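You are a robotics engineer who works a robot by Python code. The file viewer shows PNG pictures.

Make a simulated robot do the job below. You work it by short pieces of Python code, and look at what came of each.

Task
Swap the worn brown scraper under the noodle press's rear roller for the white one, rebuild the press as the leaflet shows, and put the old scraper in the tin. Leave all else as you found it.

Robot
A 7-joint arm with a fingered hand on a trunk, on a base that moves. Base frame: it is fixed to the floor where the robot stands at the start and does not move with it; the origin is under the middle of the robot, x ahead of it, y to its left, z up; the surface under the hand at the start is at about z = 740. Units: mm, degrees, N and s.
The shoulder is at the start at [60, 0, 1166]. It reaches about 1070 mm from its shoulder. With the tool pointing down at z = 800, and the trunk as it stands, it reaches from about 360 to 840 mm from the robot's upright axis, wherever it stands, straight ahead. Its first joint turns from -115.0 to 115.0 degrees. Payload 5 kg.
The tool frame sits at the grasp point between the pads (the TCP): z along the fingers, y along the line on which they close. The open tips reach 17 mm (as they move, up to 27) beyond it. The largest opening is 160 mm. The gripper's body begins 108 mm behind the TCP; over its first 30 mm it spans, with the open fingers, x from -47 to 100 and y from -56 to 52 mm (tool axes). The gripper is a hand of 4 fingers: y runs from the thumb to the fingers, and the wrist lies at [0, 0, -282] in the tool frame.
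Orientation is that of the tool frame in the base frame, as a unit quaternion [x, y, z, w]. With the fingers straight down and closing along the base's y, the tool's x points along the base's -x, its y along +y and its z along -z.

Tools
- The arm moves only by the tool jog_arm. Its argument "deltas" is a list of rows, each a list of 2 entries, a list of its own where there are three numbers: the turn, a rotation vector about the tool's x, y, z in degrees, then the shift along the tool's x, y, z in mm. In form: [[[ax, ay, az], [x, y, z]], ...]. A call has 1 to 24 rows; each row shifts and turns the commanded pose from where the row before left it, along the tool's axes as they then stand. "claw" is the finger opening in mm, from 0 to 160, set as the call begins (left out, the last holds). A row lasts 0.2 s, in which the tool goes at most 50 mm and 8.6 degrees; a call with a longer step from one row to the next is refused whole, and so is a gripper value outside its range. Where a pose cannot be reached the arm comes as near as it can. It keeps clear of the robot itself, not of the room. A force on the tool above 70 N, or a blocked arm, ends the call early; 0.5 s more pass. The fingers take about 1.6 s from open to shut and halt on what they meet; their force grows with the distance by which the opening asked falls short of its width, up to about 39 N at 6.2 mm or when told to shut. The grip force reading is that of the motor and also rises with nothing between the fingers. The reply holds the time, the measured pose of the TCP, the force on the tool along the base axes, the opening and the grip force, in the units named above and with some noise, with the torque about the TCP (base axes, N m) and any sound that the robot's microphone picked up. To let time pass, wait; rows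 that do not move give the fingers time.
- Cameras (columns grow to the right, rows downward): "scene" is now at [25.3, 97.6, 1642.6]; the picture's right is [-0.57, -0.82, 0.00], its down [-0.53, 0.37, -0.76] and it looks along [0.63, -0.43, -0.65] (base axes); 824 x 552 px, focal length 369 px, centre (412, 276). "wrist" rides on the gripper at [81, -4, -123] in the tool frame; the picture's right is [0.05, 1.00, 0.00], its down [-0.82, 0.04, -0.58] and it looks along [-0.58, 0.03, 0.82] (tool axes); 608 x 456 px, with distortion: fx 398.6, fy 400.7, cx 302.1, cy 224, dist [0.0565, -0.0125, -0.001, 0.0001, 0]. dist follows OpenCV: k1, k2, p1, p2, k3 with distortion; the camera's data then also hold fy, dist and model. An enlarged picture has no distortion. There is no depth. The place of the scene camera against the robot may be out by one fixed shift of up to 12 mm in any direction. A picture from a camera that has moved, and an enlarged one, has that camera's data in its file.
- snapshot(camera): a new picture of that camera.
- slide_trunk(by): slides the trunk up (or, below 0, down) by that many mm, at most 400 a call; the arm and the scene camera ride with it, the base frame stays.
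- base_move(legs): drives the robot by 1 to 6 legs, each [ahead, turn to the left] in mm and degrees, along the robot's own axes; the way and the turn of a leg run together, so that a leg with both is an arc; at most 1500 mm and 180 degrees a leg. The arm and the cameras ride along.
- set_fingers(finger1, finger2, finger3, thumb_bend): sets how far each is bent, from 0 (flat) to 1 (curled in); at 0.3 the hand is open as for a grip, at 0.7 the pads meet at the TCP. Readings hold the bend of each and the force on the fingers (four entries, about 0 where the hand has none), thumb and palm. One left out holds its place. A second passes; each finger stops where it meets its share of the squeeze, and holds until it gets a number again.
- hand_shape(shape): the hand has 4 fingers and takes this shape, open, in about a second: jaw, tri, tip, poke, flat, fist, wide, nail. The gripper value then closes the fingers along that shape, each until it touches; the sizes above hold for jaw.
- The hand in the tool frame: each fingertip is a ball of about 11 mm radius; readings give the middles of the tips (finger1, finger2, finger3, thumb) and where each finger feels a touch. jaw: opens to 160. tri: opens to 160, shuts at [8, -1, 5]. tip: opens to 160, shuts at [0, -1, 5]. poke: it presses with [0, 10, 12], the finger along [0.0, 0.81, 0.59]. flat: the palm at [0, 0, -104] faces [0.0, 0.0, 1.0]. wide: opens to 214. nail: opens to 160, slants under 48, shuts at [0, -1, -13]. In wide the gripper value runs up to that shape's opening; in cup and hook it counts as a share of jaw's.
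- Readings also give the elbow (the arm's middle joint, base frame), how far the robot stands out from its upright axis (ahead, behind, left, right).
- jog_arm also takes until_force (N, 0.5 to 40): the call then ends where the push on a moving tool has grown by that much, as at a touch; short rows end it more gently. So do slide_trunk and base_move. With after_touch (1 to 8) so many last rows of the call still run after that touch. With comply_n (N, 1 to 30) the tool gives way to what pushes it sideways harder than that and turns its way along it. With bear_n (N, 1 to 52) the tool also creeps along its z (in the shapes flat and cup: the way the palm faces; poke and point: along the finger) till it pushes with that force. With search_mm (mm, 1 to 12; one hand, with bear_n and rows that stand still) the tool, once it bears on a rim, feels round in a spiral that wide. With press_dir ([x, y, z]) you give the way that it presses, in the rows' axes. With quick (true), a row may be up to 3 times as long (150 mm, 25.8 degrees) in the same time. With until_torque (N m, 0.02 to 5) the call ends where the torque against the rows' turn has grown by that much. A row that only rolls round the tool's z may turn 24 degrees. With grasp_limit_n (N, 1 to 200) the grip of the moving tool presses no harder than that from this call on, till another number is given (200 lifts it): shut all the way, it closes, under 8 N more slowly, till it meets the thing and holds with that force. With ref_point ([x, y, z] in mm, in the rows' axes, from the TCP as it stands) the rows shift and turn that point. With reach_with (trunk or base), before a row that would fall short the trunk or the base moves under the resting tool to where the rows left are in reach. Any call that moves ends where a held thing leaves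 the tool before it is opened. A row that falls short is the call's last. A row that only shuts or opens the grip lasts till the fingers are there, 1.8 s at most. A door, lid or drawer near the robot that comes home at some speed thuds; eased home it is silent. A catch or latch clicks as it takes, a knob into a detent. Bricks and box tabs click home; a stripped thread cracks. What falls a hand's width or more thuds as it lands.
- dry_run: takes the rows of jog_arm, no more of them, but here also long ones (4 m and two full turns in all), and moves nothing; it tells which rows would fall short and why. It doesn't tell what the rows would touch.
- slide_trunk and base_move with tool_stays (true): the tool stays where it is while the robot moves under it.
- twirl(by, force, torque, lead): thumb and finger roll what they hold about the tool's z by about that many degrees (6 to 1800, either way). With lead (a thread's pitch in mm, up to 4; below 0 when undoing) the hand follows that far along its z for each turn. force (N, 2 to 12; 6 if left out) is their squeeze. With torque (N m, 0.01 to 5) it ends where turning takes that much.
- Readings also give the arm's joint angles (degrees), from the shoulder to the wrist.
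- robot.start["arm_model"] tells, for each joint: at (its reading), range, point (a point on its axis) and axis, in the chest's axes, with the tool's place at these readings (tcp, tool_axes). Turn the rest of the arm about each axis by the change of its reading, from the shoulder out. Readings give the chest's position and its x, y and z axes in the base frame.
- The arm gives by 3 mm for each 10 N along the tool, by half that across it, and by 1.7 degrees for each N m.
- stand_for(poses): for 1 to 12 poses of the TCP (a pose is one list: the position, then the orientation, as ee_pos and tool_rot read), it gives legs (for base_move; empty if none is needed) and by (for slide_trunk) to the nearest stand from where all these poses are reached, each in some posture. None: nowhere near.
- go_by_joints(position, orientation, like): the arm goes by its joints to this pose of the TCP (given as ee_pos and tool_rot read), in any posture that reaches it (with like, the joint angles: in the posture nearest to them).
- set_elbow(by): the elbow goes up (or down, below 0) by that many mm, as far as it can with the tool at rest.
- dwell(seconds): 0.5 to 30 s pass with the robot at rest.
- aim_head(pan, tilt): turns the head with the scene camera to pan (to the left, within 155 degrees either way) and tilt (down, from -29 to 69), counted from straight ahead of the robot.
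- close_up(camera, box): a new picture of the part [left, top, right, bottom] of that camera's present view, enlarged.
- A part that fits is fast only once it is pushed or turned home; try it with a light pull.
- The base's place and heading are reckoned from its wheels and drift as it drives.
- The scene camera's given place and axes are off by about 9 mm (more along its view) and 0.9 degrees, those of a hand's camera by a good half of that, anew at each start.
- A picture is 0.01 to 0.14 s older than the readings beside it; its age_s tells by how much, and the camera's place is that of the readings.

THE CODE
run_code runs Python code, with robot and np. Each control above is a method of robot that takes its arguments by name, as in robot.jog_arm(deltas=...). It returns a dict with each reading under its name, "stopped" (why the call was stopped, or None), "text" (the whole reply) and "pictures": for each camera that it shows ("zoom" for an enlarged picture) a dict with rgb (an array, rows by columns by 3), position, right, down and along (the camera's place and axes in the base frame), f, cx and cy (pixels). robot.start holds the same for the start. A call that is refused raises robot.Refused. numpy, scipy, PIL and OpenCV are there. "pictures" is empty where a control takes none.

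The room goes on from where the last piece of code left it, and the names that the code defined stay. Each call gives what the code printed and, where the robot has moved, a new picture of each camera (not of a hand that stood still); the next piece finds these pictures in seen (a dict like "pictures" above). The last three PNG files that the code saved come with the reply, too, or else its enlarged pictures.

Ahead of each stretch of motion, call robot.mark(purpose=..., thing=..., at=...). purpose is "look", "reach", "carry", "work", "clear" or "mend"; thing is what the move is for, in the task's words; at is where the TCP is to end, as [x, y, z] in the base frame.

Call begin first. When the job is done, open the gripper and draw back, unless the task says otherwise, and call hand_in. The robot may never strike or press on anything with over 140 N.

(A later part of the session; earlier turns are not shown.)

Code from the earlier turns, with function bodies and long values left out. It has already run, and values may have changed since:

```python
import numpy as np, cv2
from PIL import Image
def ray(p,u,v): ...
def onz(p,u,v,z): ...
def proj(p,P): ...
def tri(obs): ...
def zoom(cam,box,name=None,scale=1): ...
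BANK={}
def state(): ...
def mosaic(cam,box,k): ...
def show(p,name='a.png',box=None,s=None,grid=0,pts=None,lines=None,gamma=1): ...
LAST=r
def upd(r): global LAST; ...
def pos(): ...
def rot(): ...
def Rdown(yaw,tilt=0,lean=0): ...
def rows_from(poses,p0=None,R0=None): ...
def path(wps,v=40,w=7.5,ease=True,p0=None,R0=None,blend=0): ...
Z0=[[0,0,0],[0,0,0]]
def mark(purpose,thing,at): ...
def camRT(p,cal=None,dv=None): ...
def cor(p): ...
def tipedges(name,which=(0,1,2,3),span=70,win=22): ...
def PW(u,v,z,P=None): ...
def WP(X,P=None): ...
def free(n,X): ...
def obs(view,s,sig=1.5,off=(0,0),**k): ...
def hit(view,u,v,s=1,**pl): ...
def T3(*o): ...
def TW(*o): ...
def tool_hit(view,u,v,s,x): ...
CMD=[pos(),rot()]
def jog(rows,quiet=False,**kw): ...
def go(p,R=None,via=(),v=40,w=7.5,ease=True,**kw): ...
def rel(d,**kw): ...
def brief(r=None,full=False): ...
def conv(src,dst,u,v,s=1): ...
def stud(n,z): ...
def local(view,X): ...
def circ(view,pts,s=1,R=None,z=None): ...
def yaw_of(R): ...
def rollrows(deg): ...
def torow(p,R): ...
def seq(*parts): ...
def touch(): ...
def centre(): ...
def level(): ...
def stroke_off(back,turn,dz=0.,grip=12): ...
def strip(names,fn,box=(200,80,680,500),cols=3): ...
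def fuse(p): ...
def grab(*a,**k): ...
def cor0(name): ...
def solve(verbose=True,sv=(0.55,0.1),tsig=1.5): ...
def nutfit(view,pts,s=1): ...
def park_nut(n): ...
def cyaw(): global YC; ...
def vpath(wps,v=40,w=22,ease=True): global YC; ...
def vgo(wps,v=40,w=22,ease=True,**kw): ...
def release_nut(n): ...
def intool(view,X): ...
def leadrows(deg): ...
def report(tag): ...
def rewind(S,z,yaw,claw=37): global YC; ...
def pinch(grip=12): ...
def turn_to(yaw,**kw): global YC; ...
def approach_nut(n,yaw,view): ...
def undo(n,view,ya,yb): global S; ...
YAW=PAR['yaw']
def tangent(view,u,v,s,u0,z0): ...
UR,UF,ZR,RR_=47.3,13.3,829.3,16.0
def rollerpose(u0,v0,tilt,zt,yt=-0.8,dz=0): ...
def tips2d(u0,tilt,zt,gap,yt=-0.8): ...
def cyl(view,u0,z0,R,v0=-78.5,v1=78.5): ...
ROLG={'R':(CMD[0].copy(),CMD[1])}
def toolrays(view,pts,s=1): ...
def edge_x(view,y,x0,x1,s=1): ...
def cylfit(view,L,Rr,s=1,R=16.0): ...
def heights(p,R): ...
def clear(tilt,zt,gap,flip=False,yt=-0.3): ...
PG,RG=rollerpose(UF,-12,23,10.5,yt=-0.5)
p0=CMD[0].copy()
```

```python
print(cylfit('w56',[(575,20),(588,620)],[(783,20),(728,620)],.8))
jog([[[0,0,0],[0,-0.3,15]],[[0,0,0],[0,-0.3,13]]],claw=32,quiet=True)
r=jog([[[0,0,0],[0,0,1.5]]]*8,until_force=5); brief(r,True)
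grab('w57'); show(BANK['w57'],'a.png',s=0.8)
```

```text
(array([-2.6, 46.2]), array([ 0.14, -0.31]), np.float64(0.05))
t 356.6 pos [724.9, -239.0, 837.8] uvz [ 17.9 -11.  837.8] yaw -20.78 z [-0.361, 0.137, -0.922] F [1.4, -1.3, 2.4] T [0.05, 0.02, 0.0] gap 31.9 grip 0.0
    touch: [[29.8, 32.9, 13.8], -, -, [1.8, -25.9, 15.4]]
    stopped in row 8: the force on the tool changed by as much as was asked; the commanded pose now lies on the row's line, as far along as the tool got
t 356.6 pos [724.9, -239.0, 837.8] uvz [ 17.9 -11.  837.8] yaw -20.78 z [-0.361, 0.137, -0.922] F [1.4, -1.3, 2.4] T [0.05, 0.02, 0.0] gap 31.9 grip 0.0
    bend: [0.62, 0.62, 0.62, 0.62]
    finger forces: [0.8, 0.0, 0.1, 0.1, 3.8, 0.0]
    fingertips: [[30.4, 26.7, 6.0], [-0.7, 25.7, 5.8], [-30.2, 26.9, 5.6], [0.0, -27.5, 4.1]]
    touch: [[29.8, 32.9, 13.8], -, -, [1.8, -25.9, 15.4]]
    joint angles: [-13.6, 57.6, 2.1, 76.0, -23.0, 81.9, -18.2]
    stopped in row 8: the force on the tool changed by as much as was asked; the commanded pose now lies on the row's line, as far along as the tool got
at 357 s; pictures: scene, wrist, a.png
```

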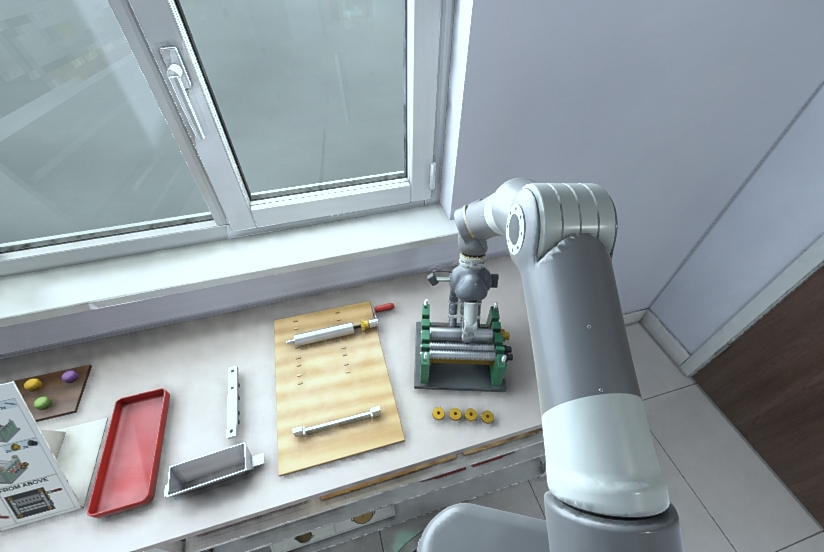

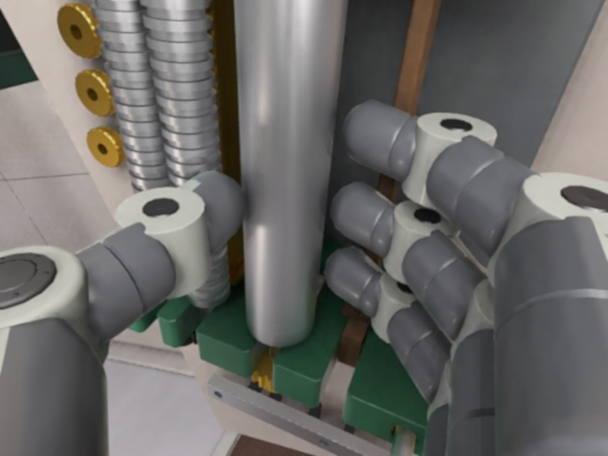

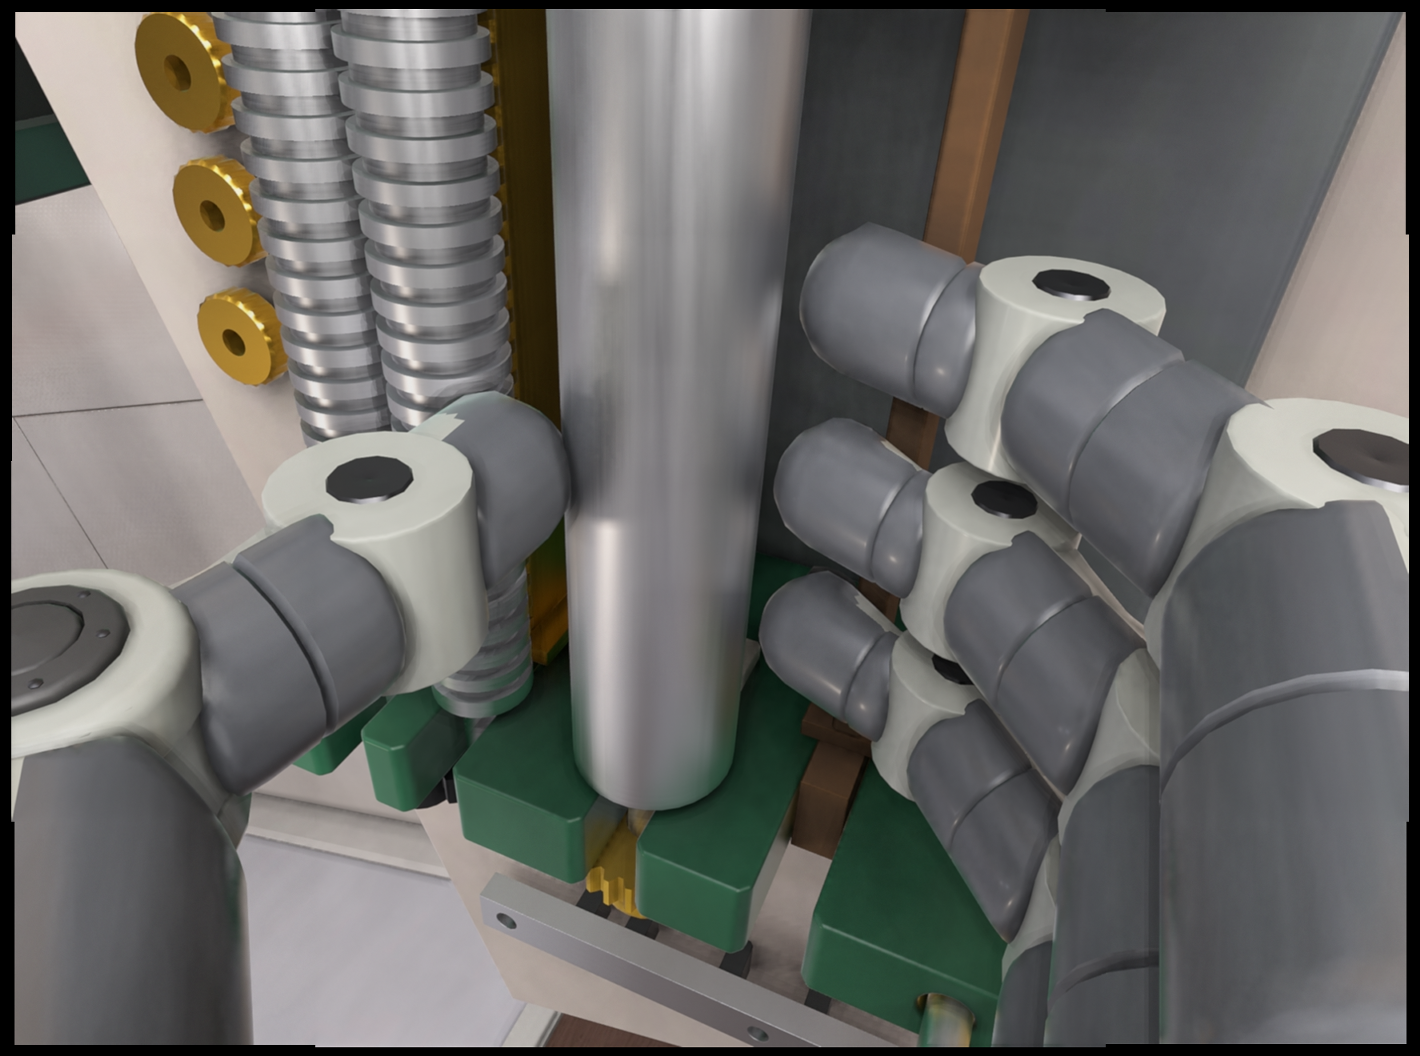

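```python
print(cylfit('w57',[(547,20),(574,740)],[(808,20),(735,740)],.8))
r=jog([Z0,Z0],claw=0,grasp_limit_n=20,quiet=True); r=jog([[[0,0,0],[0,0,0.5]],Z0],quiet=True); brief(r,True)
ROLG['F']=(CMD[0].copy(),CMD[1])
mark('carry','front roller',[770,118,775])
r=rel([0,0,11],v=2.8,ease=False,until_force=15,quiet=True); brief(r,True)
r=jog([Z0,Z0,Z0],quiet=True); brief(r,True)
grab('w58'); show(BANK['w58'],'a.png',s=0.8)
```

```text
(array([-1.8, 12. ]), array([-0.01,  0.23]), np.float64(0.04))
t 358.5 pos [724.5, -238.8, 837.3] uvz [ 17.4 -10.9 837.3] yaw -20.98 z [-0.36, 0.143, -0.922] F [-0.6, 0.5, 3.4] T [0.05, -0.04, -0.09] gap 26.6 grip 19.9
    bend: [0.64, 0.64, 0.64, 0.63]
    finger forces: [6.6, 5.7, 4.7, 0.1, 18.4, 0.1]
    fingertips: [[29.8, 21.7, 6.4], [0.2, 22.3, 6.5], [-30.4, 22.5, 6.6], [-0.7, -26.1, 3.7]]
    touch: [[30.2, 14.4, 6.5], [0.2, 14.4, 7.4], [-29.6, 14.1, 6.4], [-0.7, -17.2, 7.1]]
    joint angles: [-13.5, 57.7, 2.1, 76.1, -22.9, 81.7, -18.1]
t 359.8 pos [724.9, -238.8, 847.7] uvz [ 17.8 -10.8 847.7] yaw -20.96 z [-0.36, 0.136, -0.923] F [-0.3, -0.7, -4.1] T [-0.01, -0.03, -0.02] gap 26.0 grip 19.9
    bend: [0.64, 0.64, 0.64, 0.63]
    finger forces: [6.2, 6.1, 5.4, 0.0, 15.0, 0.0]
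    fingertips: [[30.0, 22.7, 6.3], [0.2, 22.3, 6.5], [-30.4, 22.5, 6.6], [0.2, -25.3, 3.7]]
    touch: [[29.4, 14.5, 8.2], [0.1, 14.6, 7.3], [-30.3, 14.1, 7.4], [0.0, -16.2, 6.9]]
    joint angles: [-13.7, 56.5, 2.1, 76.5, -23.2, 82.5, -18.3]
t 360.5 pos [725.0, -238.8, 847.6] uvz [ 17.9 -10.7 847.6] yaw -20.88 z [-0.361, 0.137, -0.922] F [-0.7, -0.9, -4.2] T [-0.03, 0.03, -0.05] gap 26.0 grip 20.4
    mean force: [0.06, -0.27, -4.63]
    bend: [0.64, 0.64, 0.64, 0.63]
    finger forces: [6.2, 6.0, 5.4, 0.0, 15.0, 0.0]
    fingertips: [[30.0, 22.7, 6.3], [0.2, 22.3, 6.5], [-30.4, 22.5, 6.6], [0.2, -25.3, 3.7]]
    touch: [[30.5, 14.0, 8.3], [-0.1, 14.1, 7.4], [-30.8, 13.4, 6.8], [0.1, -15.7, 5.4]]
    joint angles: [-13.7, 56.6, 2.1, 76.4, -23.2, 82.5, -18.3]
at 361 s; pictures: scene, wrist, a.png
```

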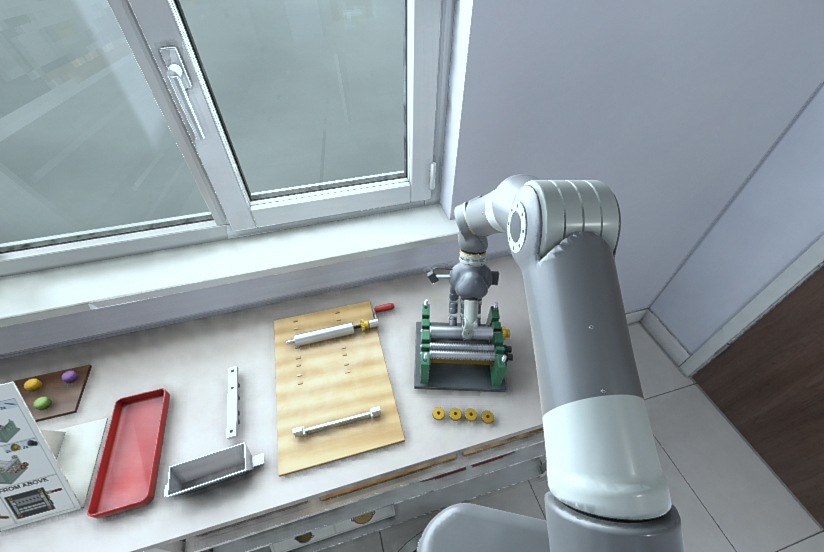

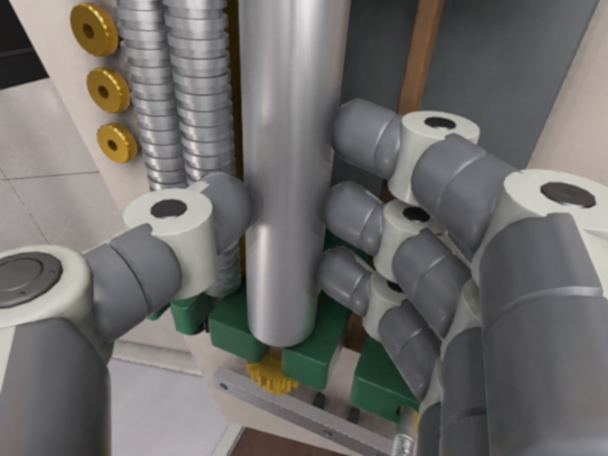

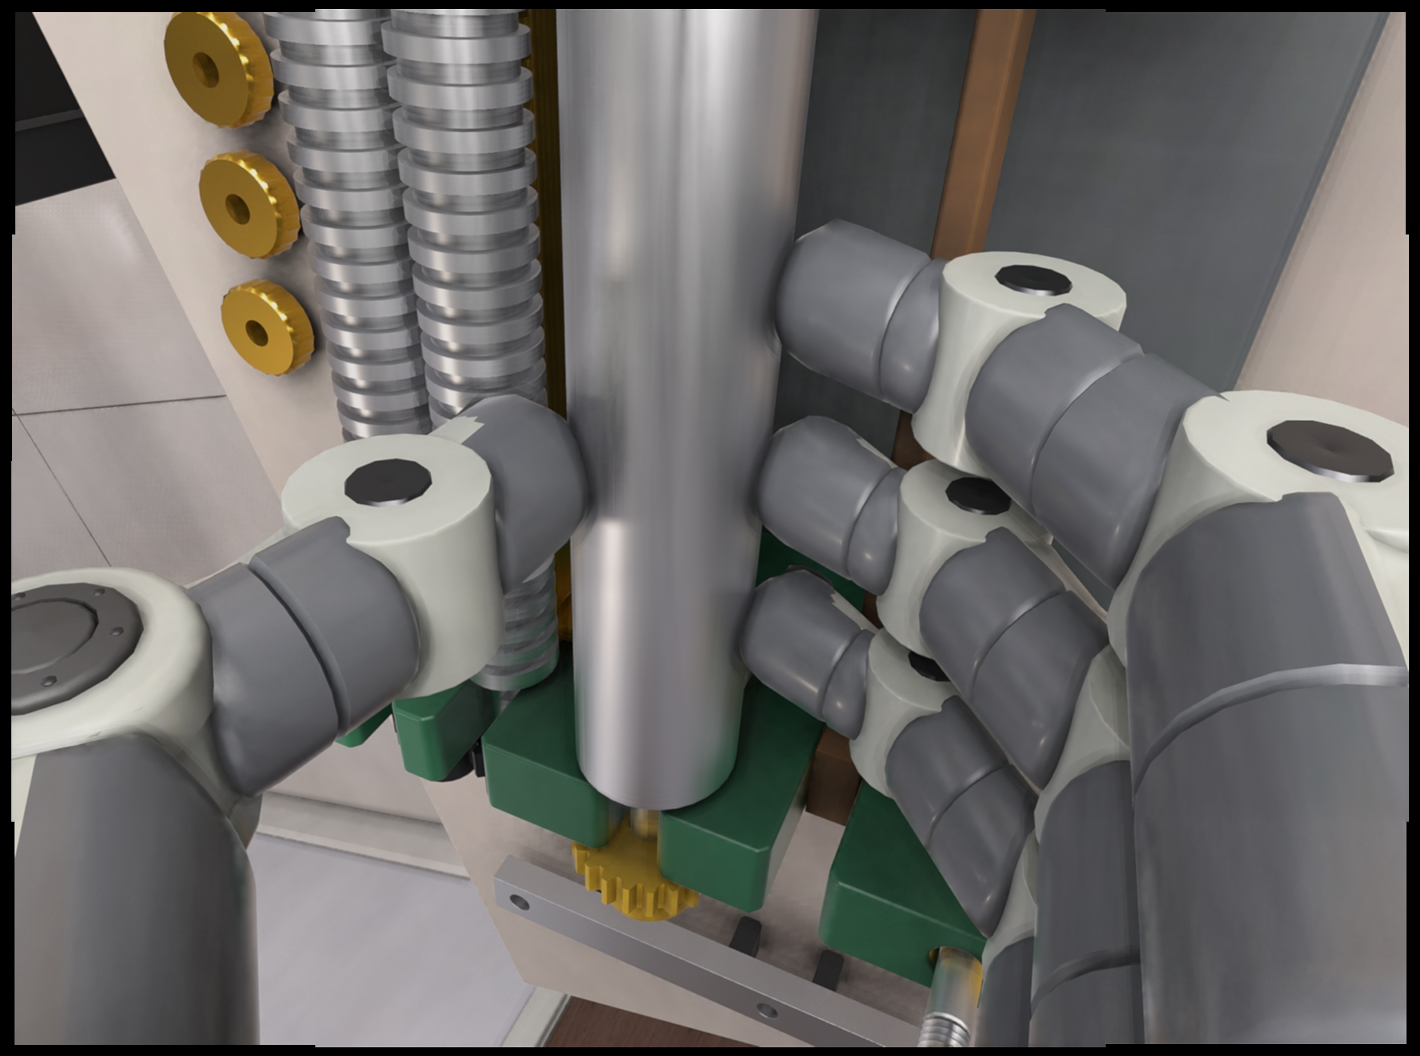

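```python
print(LAST['text'])
p=grab('s60','scene',[0,0,824,552],1) if False else None
r=robot.snapshot(camera='scene'); Image.fromarray(r['pictures']['scene']['rgb']).resize((1236,828),Image.LANCZOS).save('a.png')
r=robot.snapshot(camera='wrist'); Image.fromarray(r['pictures']['wrist']['rgb']).resize((1216,912),Image.LANCZOS).save('b.png')
print(ROLG)
```

```text
time: 360.5
ee_pos: [725.0, -238.8, 847.6]
tool_rot: [0.807, 0.556, -0.112, -0.162]
contact_force: [-0.7, -0.9, -4.2]
mean force: [0.06, -0.27, -4.63]
wrist_torque: [-0.03, 0.03, -0.05]
finger_gap: 26.0
finger_force: 20.4
shape: jaw
bend: [0.64, 0.64, 0.64, 0.63]
finger forces: [6.2, 6.0, 5.4, 0.0, 15.0, 0.0]
fingertips: [[30.0, 22.7, 6.3], [0.2, 22.3, 6.5], [-30.4, 22.5, 6.6], [0.2, -25.3, 3.7]]
touch: [[30.5, 14.0, 8.3], [-0.1, 14.1, 7.4], [-30.8, 13.4, 6.8], [0.1, -15.7, 5.4]]
joint angles: [-13.7, 56.6, 2.1, 76.4, -23.2, 82.5, -18.3]
elbow: [524.5, -200.1, 1347.9]
joints allow a turn about the tool's z of: [280.0, -170.0]
trunk travel left (down, up): [-776.0, 214.0]
robot x, y, heading: [138.9, -70.7, -30.6]
stands out: [758.0, 302.0, 345.0, 345.0]
chest position: [139.5, -72.7, 1165.6]
chest axes: [[0.8628, -0.5055, -0.0004], [0.5055, 0.8628, -0.0002], [0.0004, 0.0, 1.0]]
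head pan, tilt: [12.0, 47.9]
{'R': (array([ 744.62, -269.5 ,  829.73]), Rotation.from_matrix(array([[ 0.36,  0.72, -0.6 ],
                            [ 0.93, -0.27,  0.23],
                            [-0.  , -0.64, -0.77]]))), 'F': (array([ 724.48, -238.82,  837.22]), Rotation.from_matrix(array([[ 0.36,  0.86, -0.36],
                            [ 0.93, -0.33,  0.14],
                            [ 0.  , -0.39, -0.92]])))}
at 361 s; pictures: a.png, b.png
```

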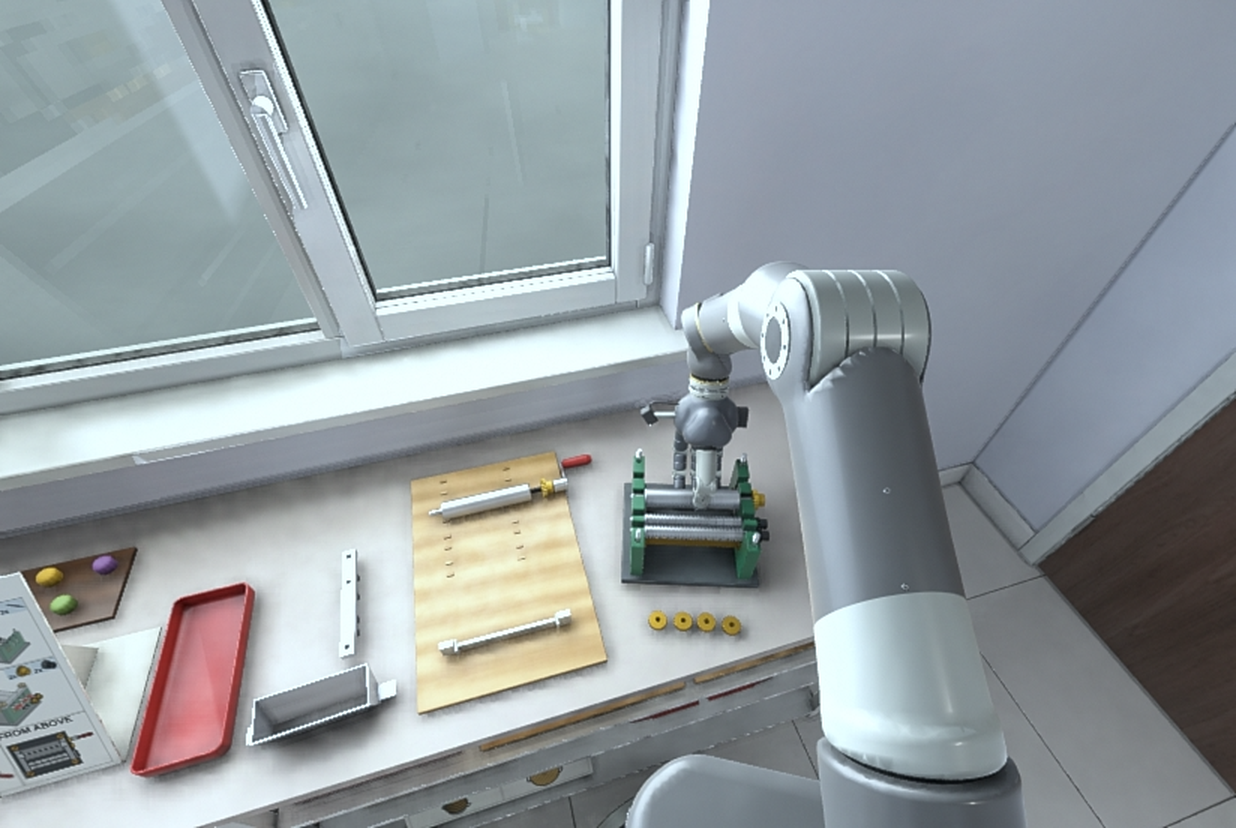

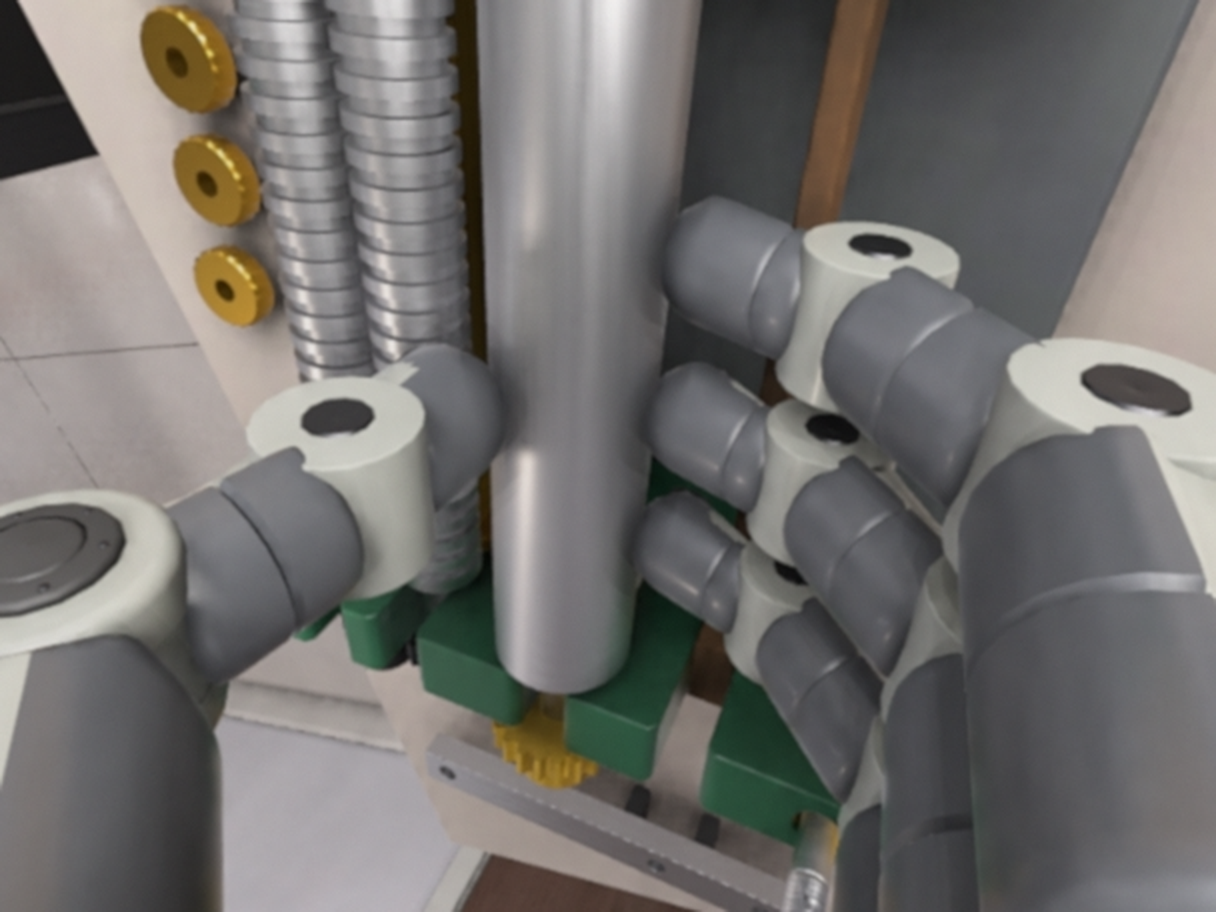

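```python
Rb=Rdown(-3.6,0)
tgt=np.array([770.2,127,768.5])-Rb.apply([11,-1,11.5]); print(tgt)
mark('carry','front roller',tgt)
p0=CMD[0].copy()
r=jog(path([(p0+[0,0,16],None)],v=5.5,ease=False,p0=p0,R0=CMD[1])+path([(p0+[0,0,45],None)],v=10,ease=False,p0=p0+[0,0,16],R0=CMD[1]),until_force=None) if False else jog(path([(p0+[0,0,16],None)],v=5.5,ease=False,p0=p0,R0=CMD[1])+path([(p0+[0,0,45],None)],v=10,ease=False,p0=p0+[0,0,16],R0=CMD[1]))
report('up'); print(LAST['finger forces'])
tz=np.array(LAST['touch'])[:,2] if len(LAST['touch'])==4 else None
if tz is not None and tz[1]<8.3 and LAST['finger_gap']>25:
    r=go(tgt+[0,0,40],Rb,via=[(p0+[0,12,72],Rdown(YAW,20)),(np.array([745,-60,925.]),Rdown(-12,8)),(tgt+[-3,-25,90],Rdown(-4.5,1))],v=28,w=4)
    report('over'); print(LAST['finger forces'])
    m=grab('w60'); show(m,'a.png')
```

```text
[770.51 115.96 780.  ]
t 362.3 pos [724.6, -239.5, 892.2] uvz [ 17.8 -11.5 892.2] yaw -20.86 z [-0.362, 0.139, -0.922] F [0.6, -0.3, -4.0] T [-0.06, -0.02, -0.02] gap 26.3 grip 19.9
    touch: [[29.9, 14.2, 7.0], [0.2, 14.4, 7.3], [-30.0, 14.0, 6.7], [0.0, -16.1, 6.1]]
up t 362.3 uvz [ 17.8 -11.5 892.2] yaw -21 F [0.6, -0.3, -4.0] Tz -0.02 gap 26.3 touch [[29.9, 14.2, 7.0], [0.2, 14.4, 7.3], [-30.0, 14.0, 6.7], [0.0, -16.1, 6.1]] j7 -20.0  []
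[6.7, 6.4, 5.6, 0.0, 16.4, 0.0]
t 365.7 pos [768.4, 96.3, 864.2] uvz [-61.3 317.7 864.2] yaw -4.30 z [-0.021, -0.001, -1.0] F [-0.5, 0.8, -0.1] T [-0.07, 0.05, -0.01] gap 4.0 grip 0.1
    heard: thud
    stopped in row 16: the held thing left the tool; the commanded pose is now the measured one
over t 365.7 uvz [-61.3 317.7 864.2] yaw -4 F [-0.5, 0.8, -0.1] Tz -0.01 gap 4.0 touch None j7 13.5 stopped in row 16: the held thing left the tool; the commanded pose is now the measured one ['heard: thud']
[0.1, 0.0, 0.1, 0.0, 0.0, 0.1]
at 366 s; pictures: scene, wrist, a.png
```

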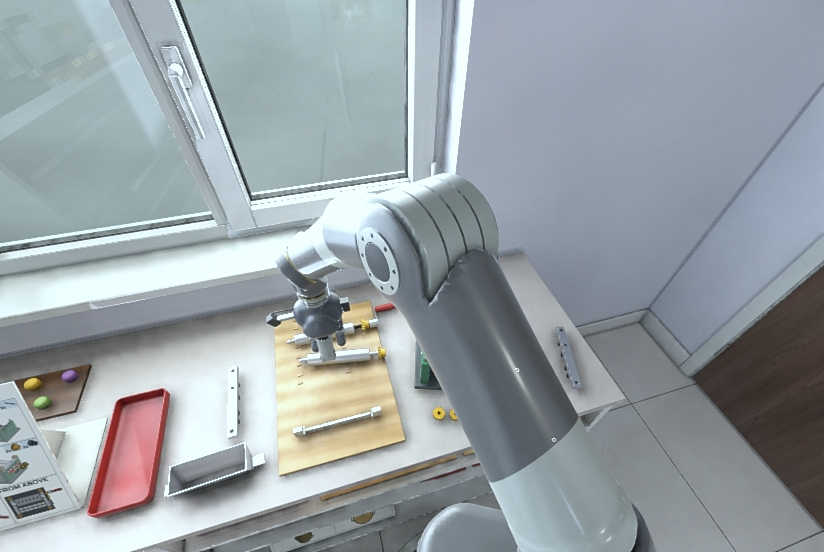

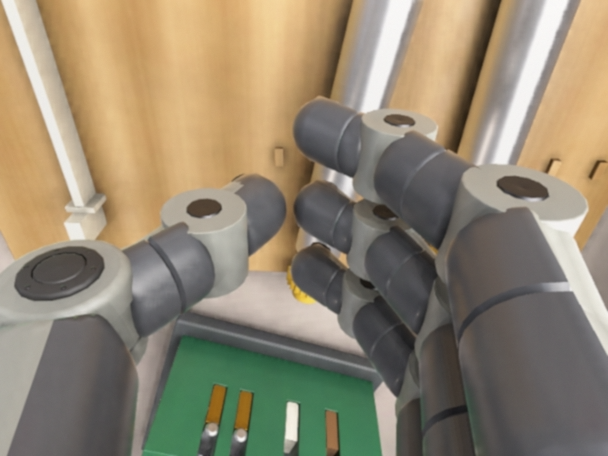

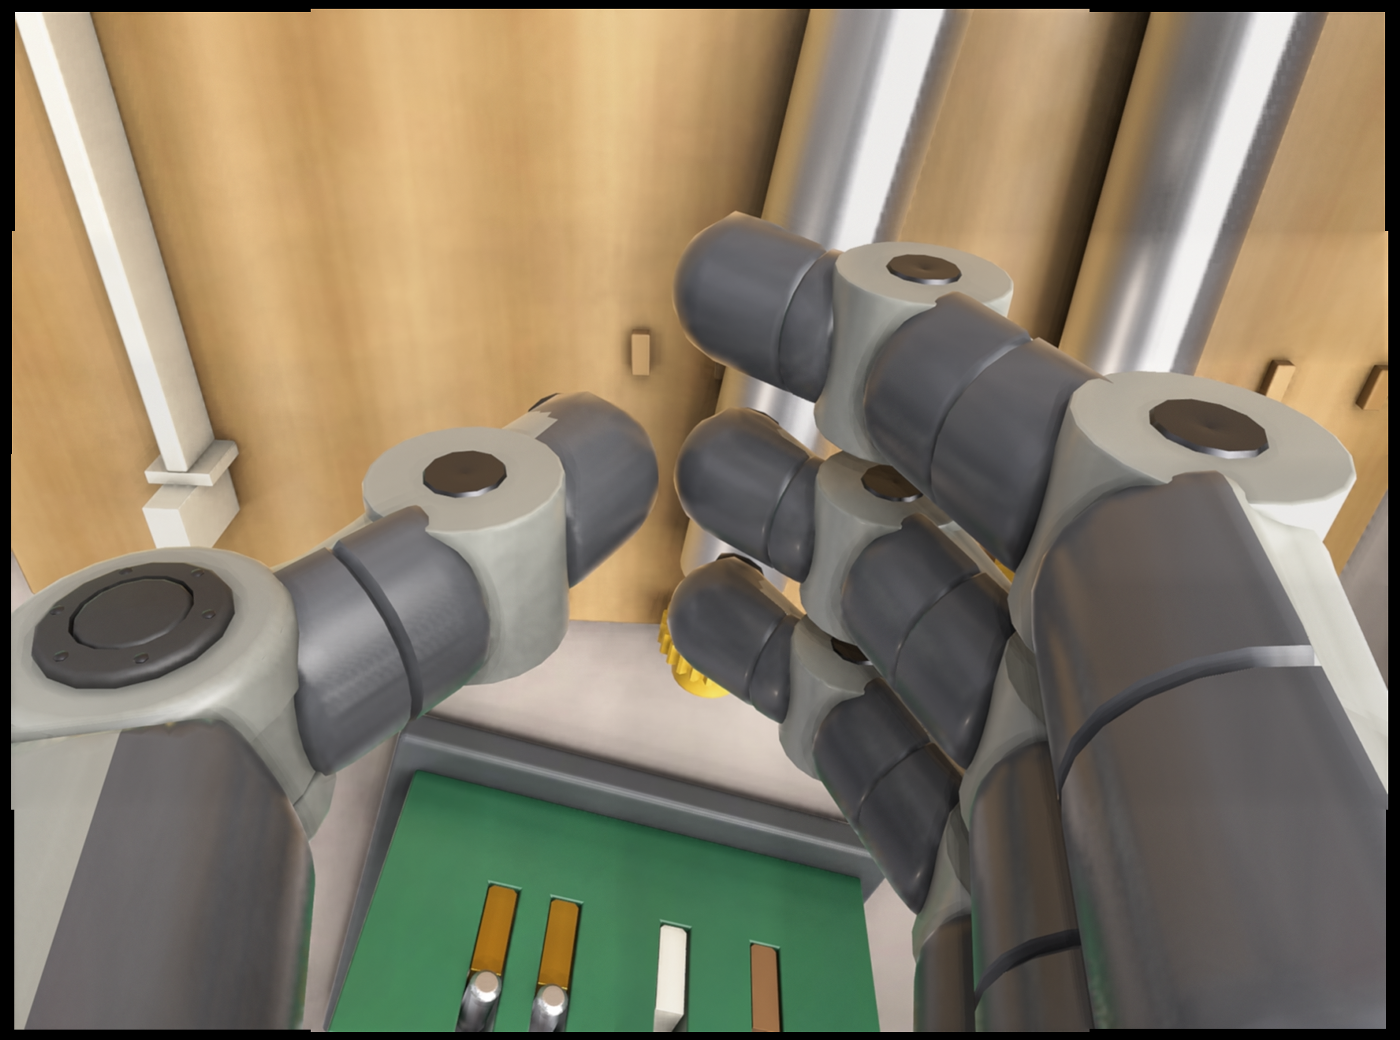

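```python
m=grab('s61','scene',[270,290,410,390],6); show(m,'a.png')
m2=grab('w61','wrist',[230,150,420,340],6); show(m2,'b.png')
for k in (3,4):
    pass
r=robot.dwell(seconds=1); upd(r)
m3=grab('s61b','scene',[270,290,410,390],6); show(m3,'c.png')
```

```text
at 367 s; pictures: scene, wrist, a.png, b.png, c.png
```

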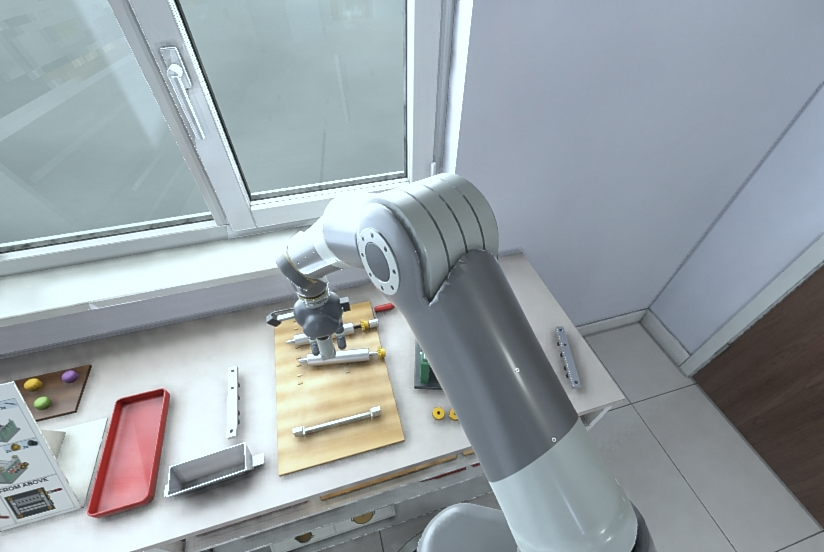

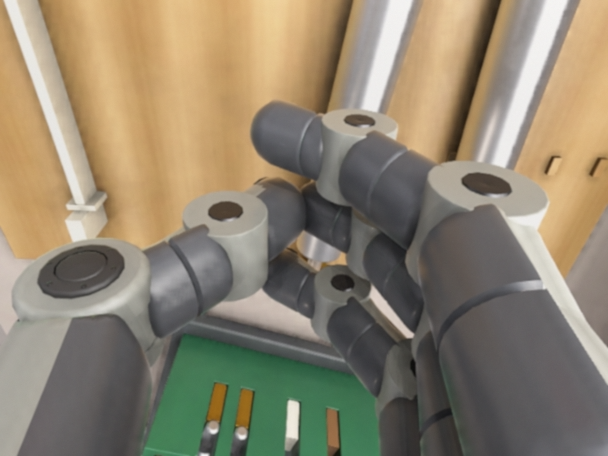

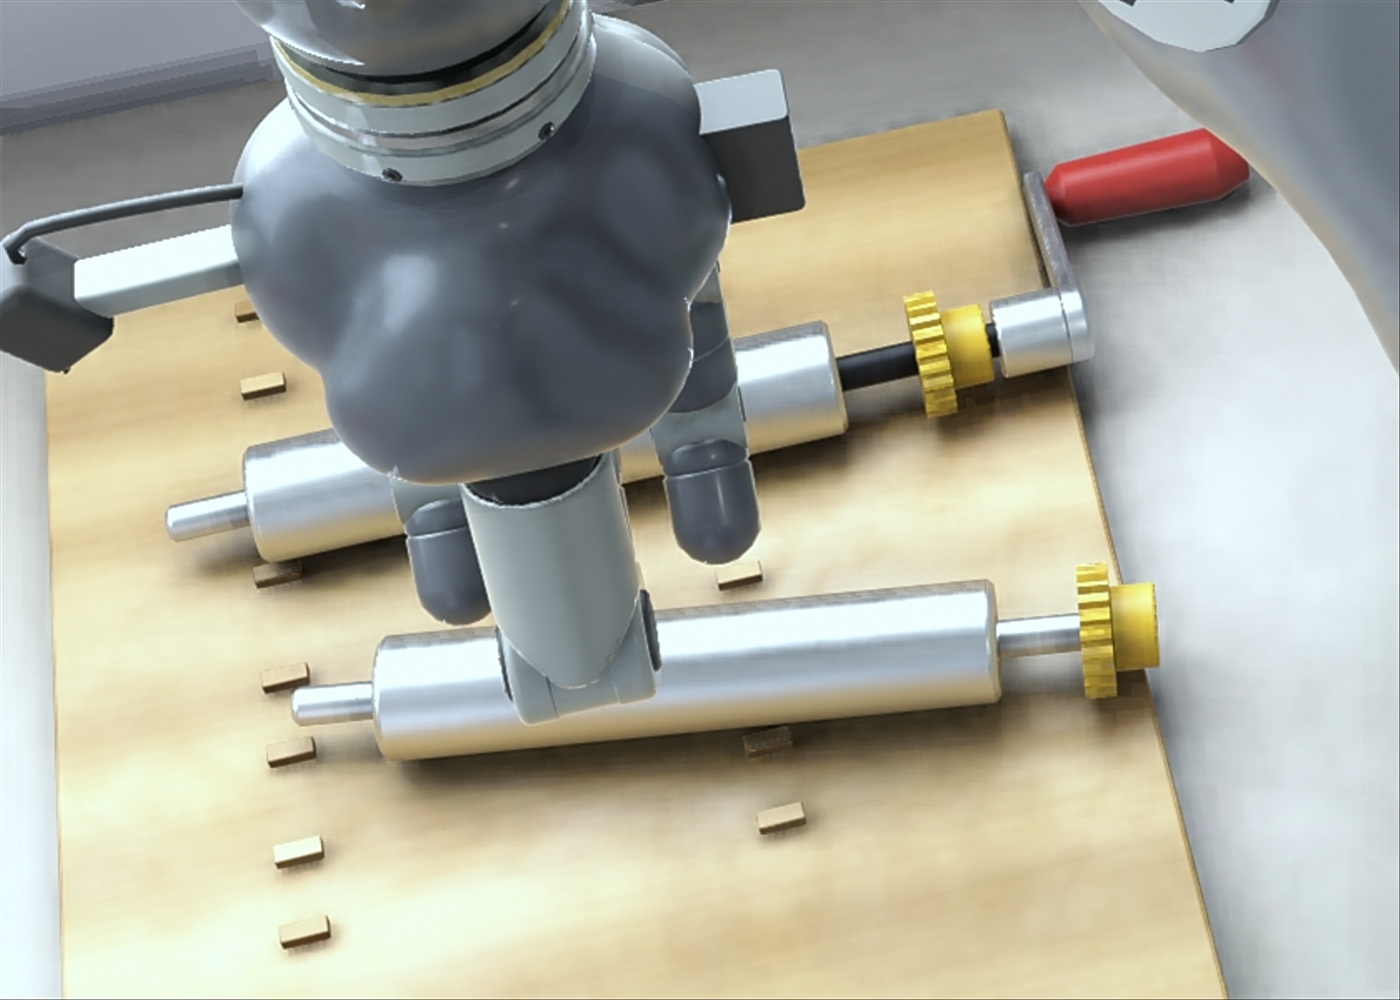

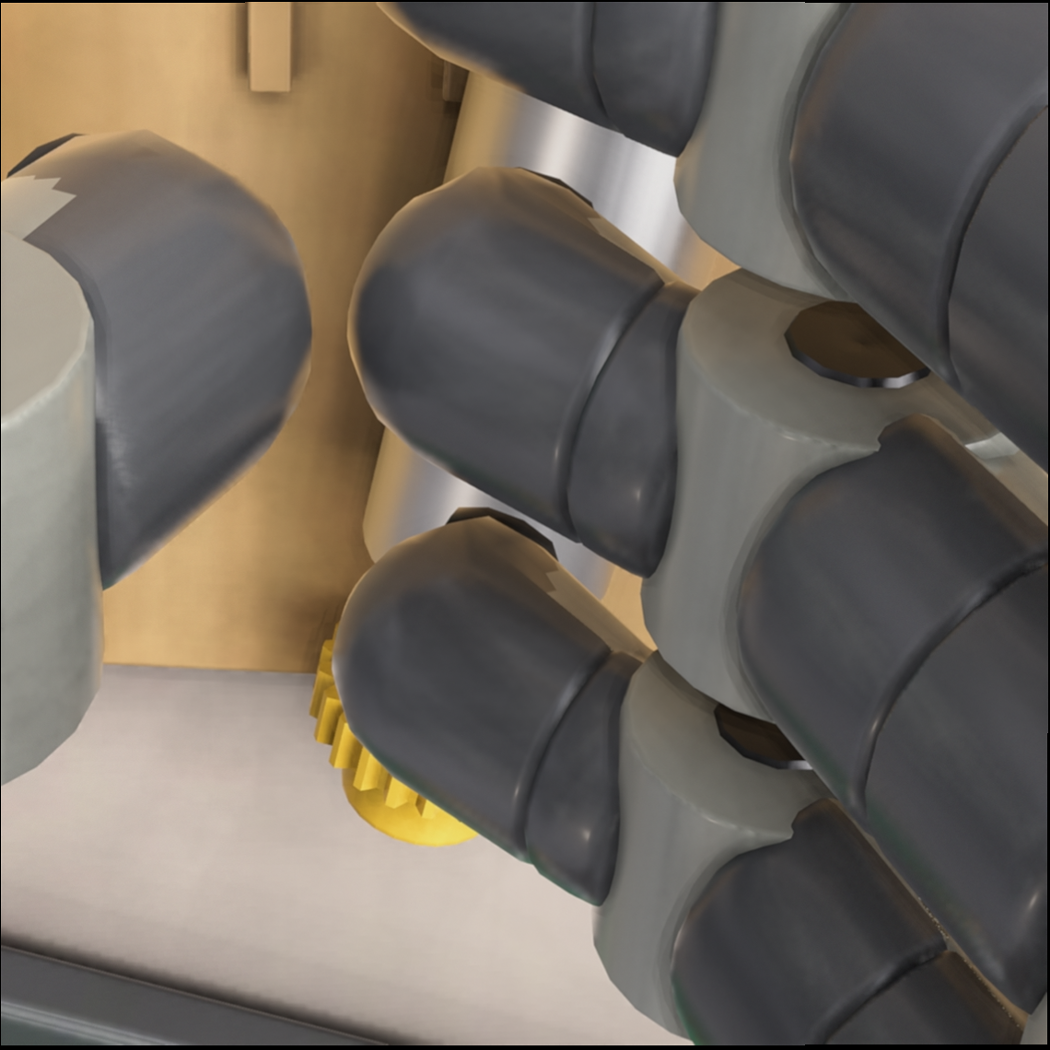

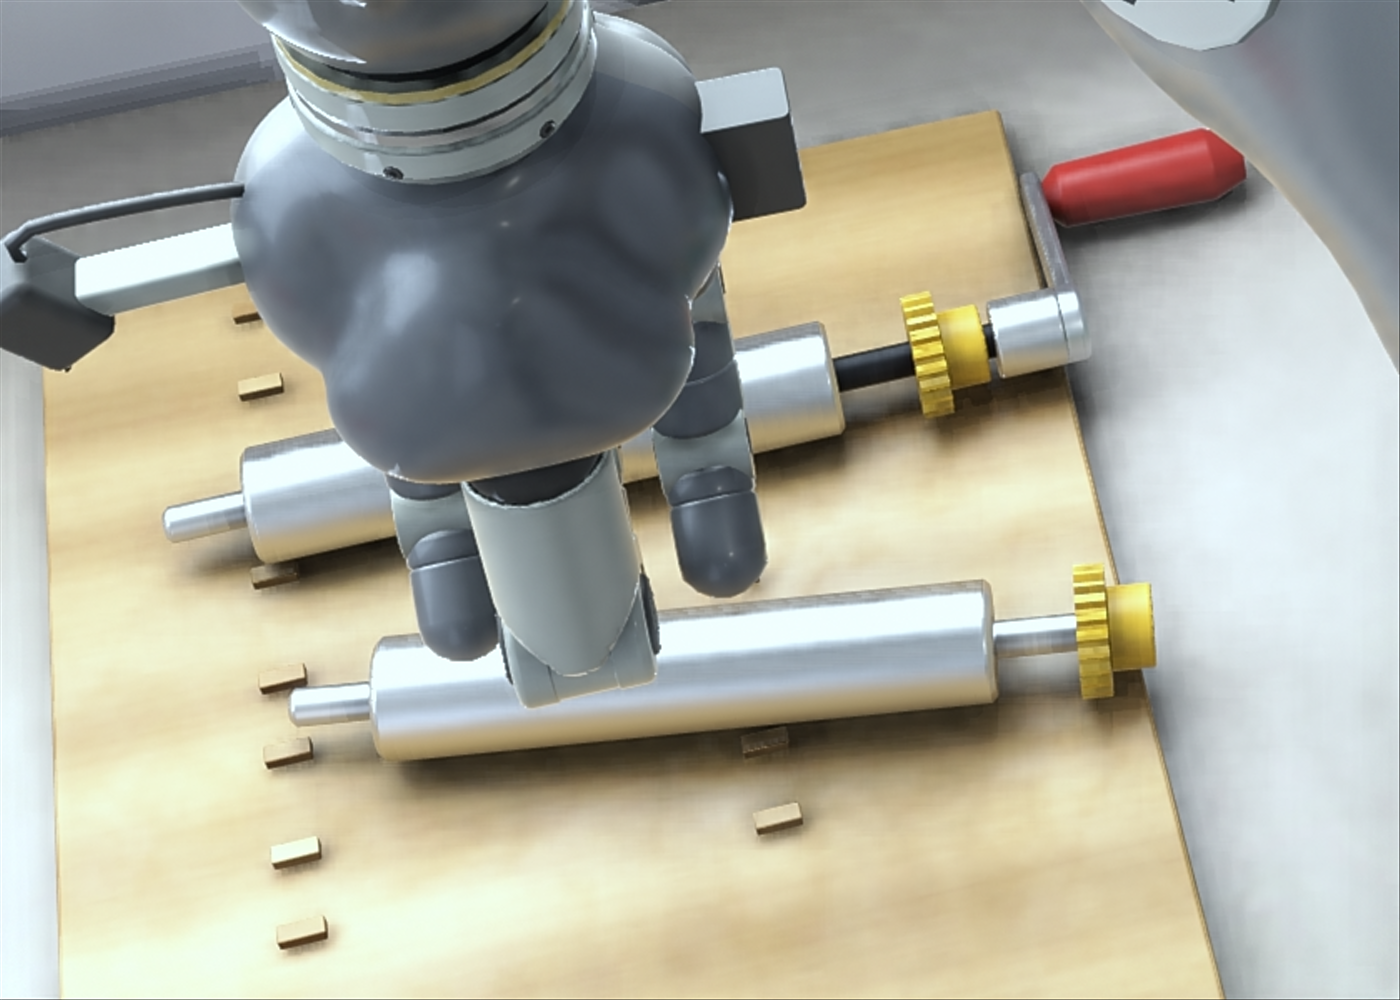

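```python
m=grab('s62','scene',[70,370,200,530],6); s=show(m,'a.png',grid=50); print(s, m['rgb'].shape)
for yaw,tilt,lean in [(88,0,0),(88,-8,0),(88,-12,-8),(88,-20,0)]:
    R=Rdown(yaw,tilt,lean)
    rows=rows_from([(np.array([720,400,900.]),Rdown(60,tilt)),(np.array([720,555,820.]),R),(np.array([720,555,762.]),R)],pos(),rot())
    r=robot.dry_run(deltas=rows); print(yaw,tilt,lean,r['text'][:400])
```

```text
1.09375 (960, 780, 3)
88 0 0 would fall short: row 2, 3 (row 2: the arm is stretched; short by 87.0 mm and 14.0 degrees; no clear posture reaches the last pose from here; it does with the tool turned by [20.0, -22.0, 0.0] degrees about the base axes; with reach_with the robot looks for a place from which the rows are in reach)
fingertips at the last pose, as now bent (base frame): [[690.0, 553.0, 762.0], [720.0, 567.0, 757.0]
88 -8 0 would fall short: row 2, 3 (row 2: the arm is stretched; short by 40.0 mm and 6.0 degrees; no clear posture reaches the last pose from here; it does with the tool turned by [20.0, -22.0, -3.0] degrees about the base axes; with reach_with the robot looks for a place from which the rows are in reach)
fingertips at the last pose, as now bent (base frame): [[690.0, 554.0, 762.0], [720.0, 568.0, 759.0]
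88 -12 -8 would fall short: row 2, 3 (row 2: the arm is stretched; short by 43.0 mm and 7.0 degrees; no clear posture reaches the last pose from here; it does with the tool turned by [20.0, -21.0, -7.0] degrees about the base axes; with reach_with the robot looks for a place from which the rows are in reach)
fingertips at the last pose, as now bent (base frame): [[690.0, 553.0, 766.0], [719.0, 569.0, 760.0]
88 -20 0 every row is in reach
fingertips at the last pose, as now bent (base frame): [[690.0, 554.0, 761.0], [720.0, 569.0, 762.0], [750.0, 554.0, 762.0], [720.0, 551.0, 760.0]]
at 367 s; pictures: scene, wrist, a.png
```

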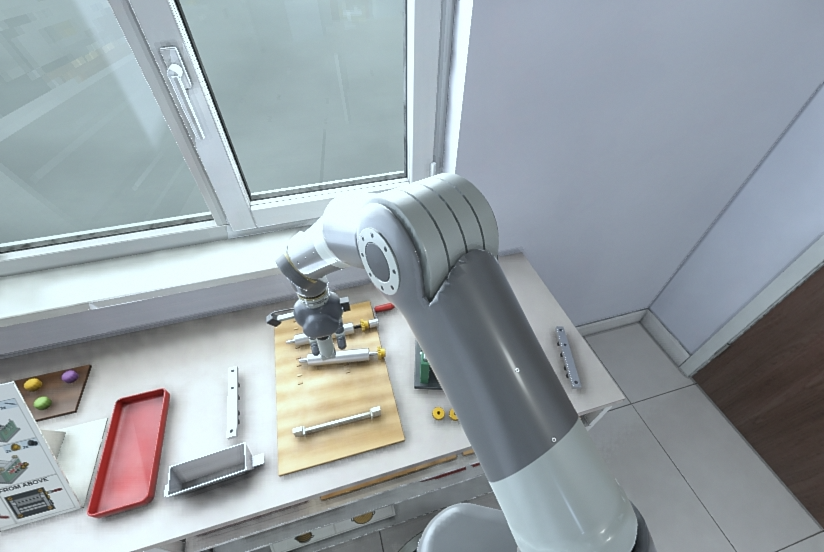

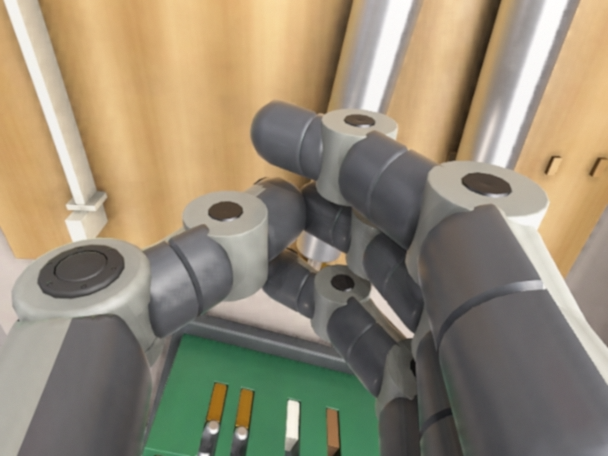

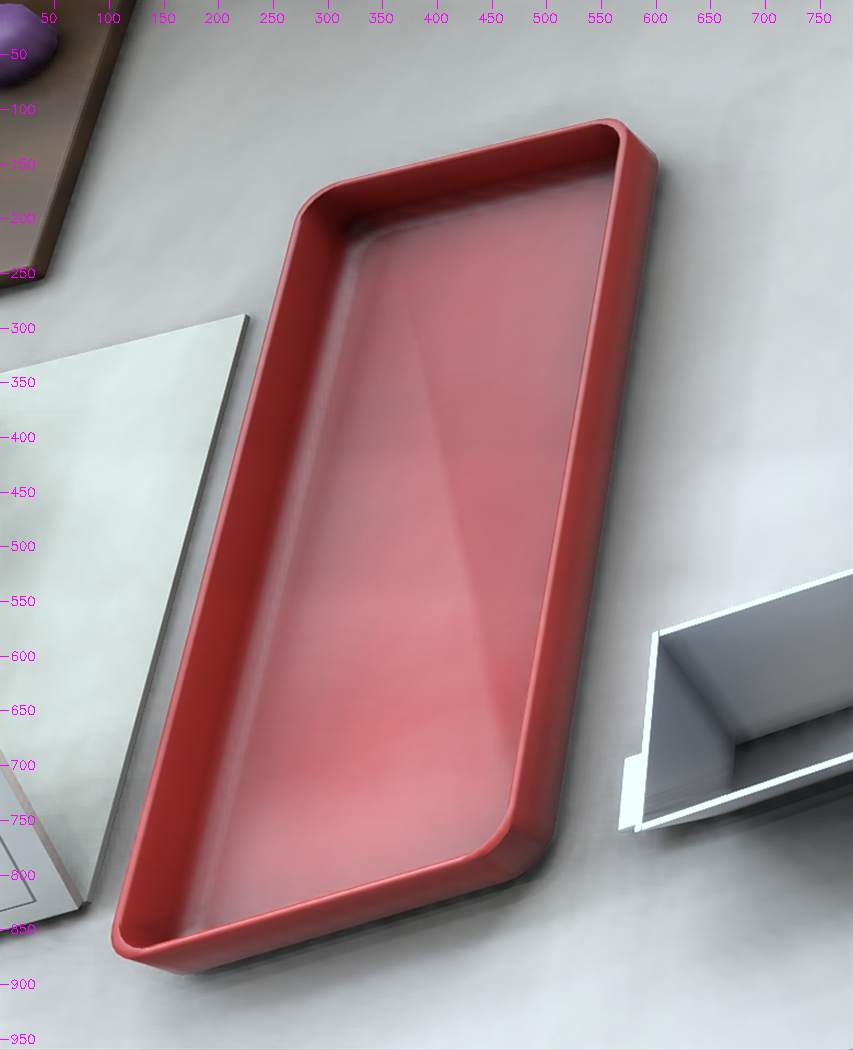

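```python
c=cor('s62')
for z in (760,765,770):
    print(z,[onz(c,u/s,v/s,z)[:2].round(0).tolist() for u,v in [(622,135),(510,815),(298,215),(113,940),(330,187),(605,120),(140,955),(480,855)]])
print([onz(c,u/s,v/s,740.2)[:2].round(0).tolist() for u,v in [(657,170),(553,840),(185,973),(510,880)]])
R0=Rdown(YAW,0)
mark('reach','brown scraper',PW(47.5,0,814))
r=go(PW(51.5,0,846),R0,via=[(np.array([765,0,905.]),Rdown(-9)),(PW(35,100,915),Rdown(-17)),(PW(50,15,885),R0)],v=40,claw=14,grasp_limit_n=12)
brief(full=True)
m=grab('w62'); 
L=[proj(cor('w62'),[PW(u,v,z) for v in np.linspace(-78,60,10)]) for u,z in [(44.3,812.5),(50.3,812.5),(10.3,812.5),(16.3,812.5)]]
show(m,'a.png',lines=L)
```

```text
760 [[845.0, 505.0], [612.0, 515.0], [849.0, 614.0], [613.0, 623.0], [857.0, 605.0], [854.0, 512.0], [606.0, 615.0], [603.0, 522.0]]
765 [[842.0, 503.0], [610.0, 512.0], [846.0, 611.0], [611.0, 620.0], [854.0, 602.0], [850.0, 509.0], [605.0, 612.0], [601.0, 519.0]]
770 [[838.0, 500.0], [608.0, 509.0], [842.0, 607.0], [609.0, 617.0], [850.0, 598.0], [847.0, 507.0], [603.0, 608.0], [599.0, 517.0]]
[[839.0, 501.0], [608.0, 511.0], [605.0, 613.0], [600.0, 522.0]]
t 369.5 pos [759.6, -241.4, 845.9] uvz [ 51.1  -0.8 845.9] yaw -20.62 z [-0.003, 0.005, -1.0] F [-0.5, 0.7, -0.4] T [-0.03, -0.05, 0.02] gap 13.8 grip 0.0
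t 369.5 pos [759.6, -241.4, 845.9] uvz [ 51.1  -0.8 845.9] yaw -20.62 z [-0.003, 0.005, -1.0] F [-0.5, 0.7, -0.4] T [-0.03, -0.05, 0.02] gap 13.8 grip 0.0
    bend: [0.67, 0.67, 0.67, 0.66]
    finger forces: [0.0, 0.0, 0.1, 0.1, 0.0, 0.0]
    fingertips: [[30.1, 16.5, 6.3], [0.1, 16.2, 6.4], [-30.2, 17.6, 6.6], [0.0, -20.0, 3.4]]
    joint angles: [-14.3, 46.2, 2.9, 94.3, -14.7, 46.2, -3.4]
at 369 s; pictures: scene, wrist, a.png
```

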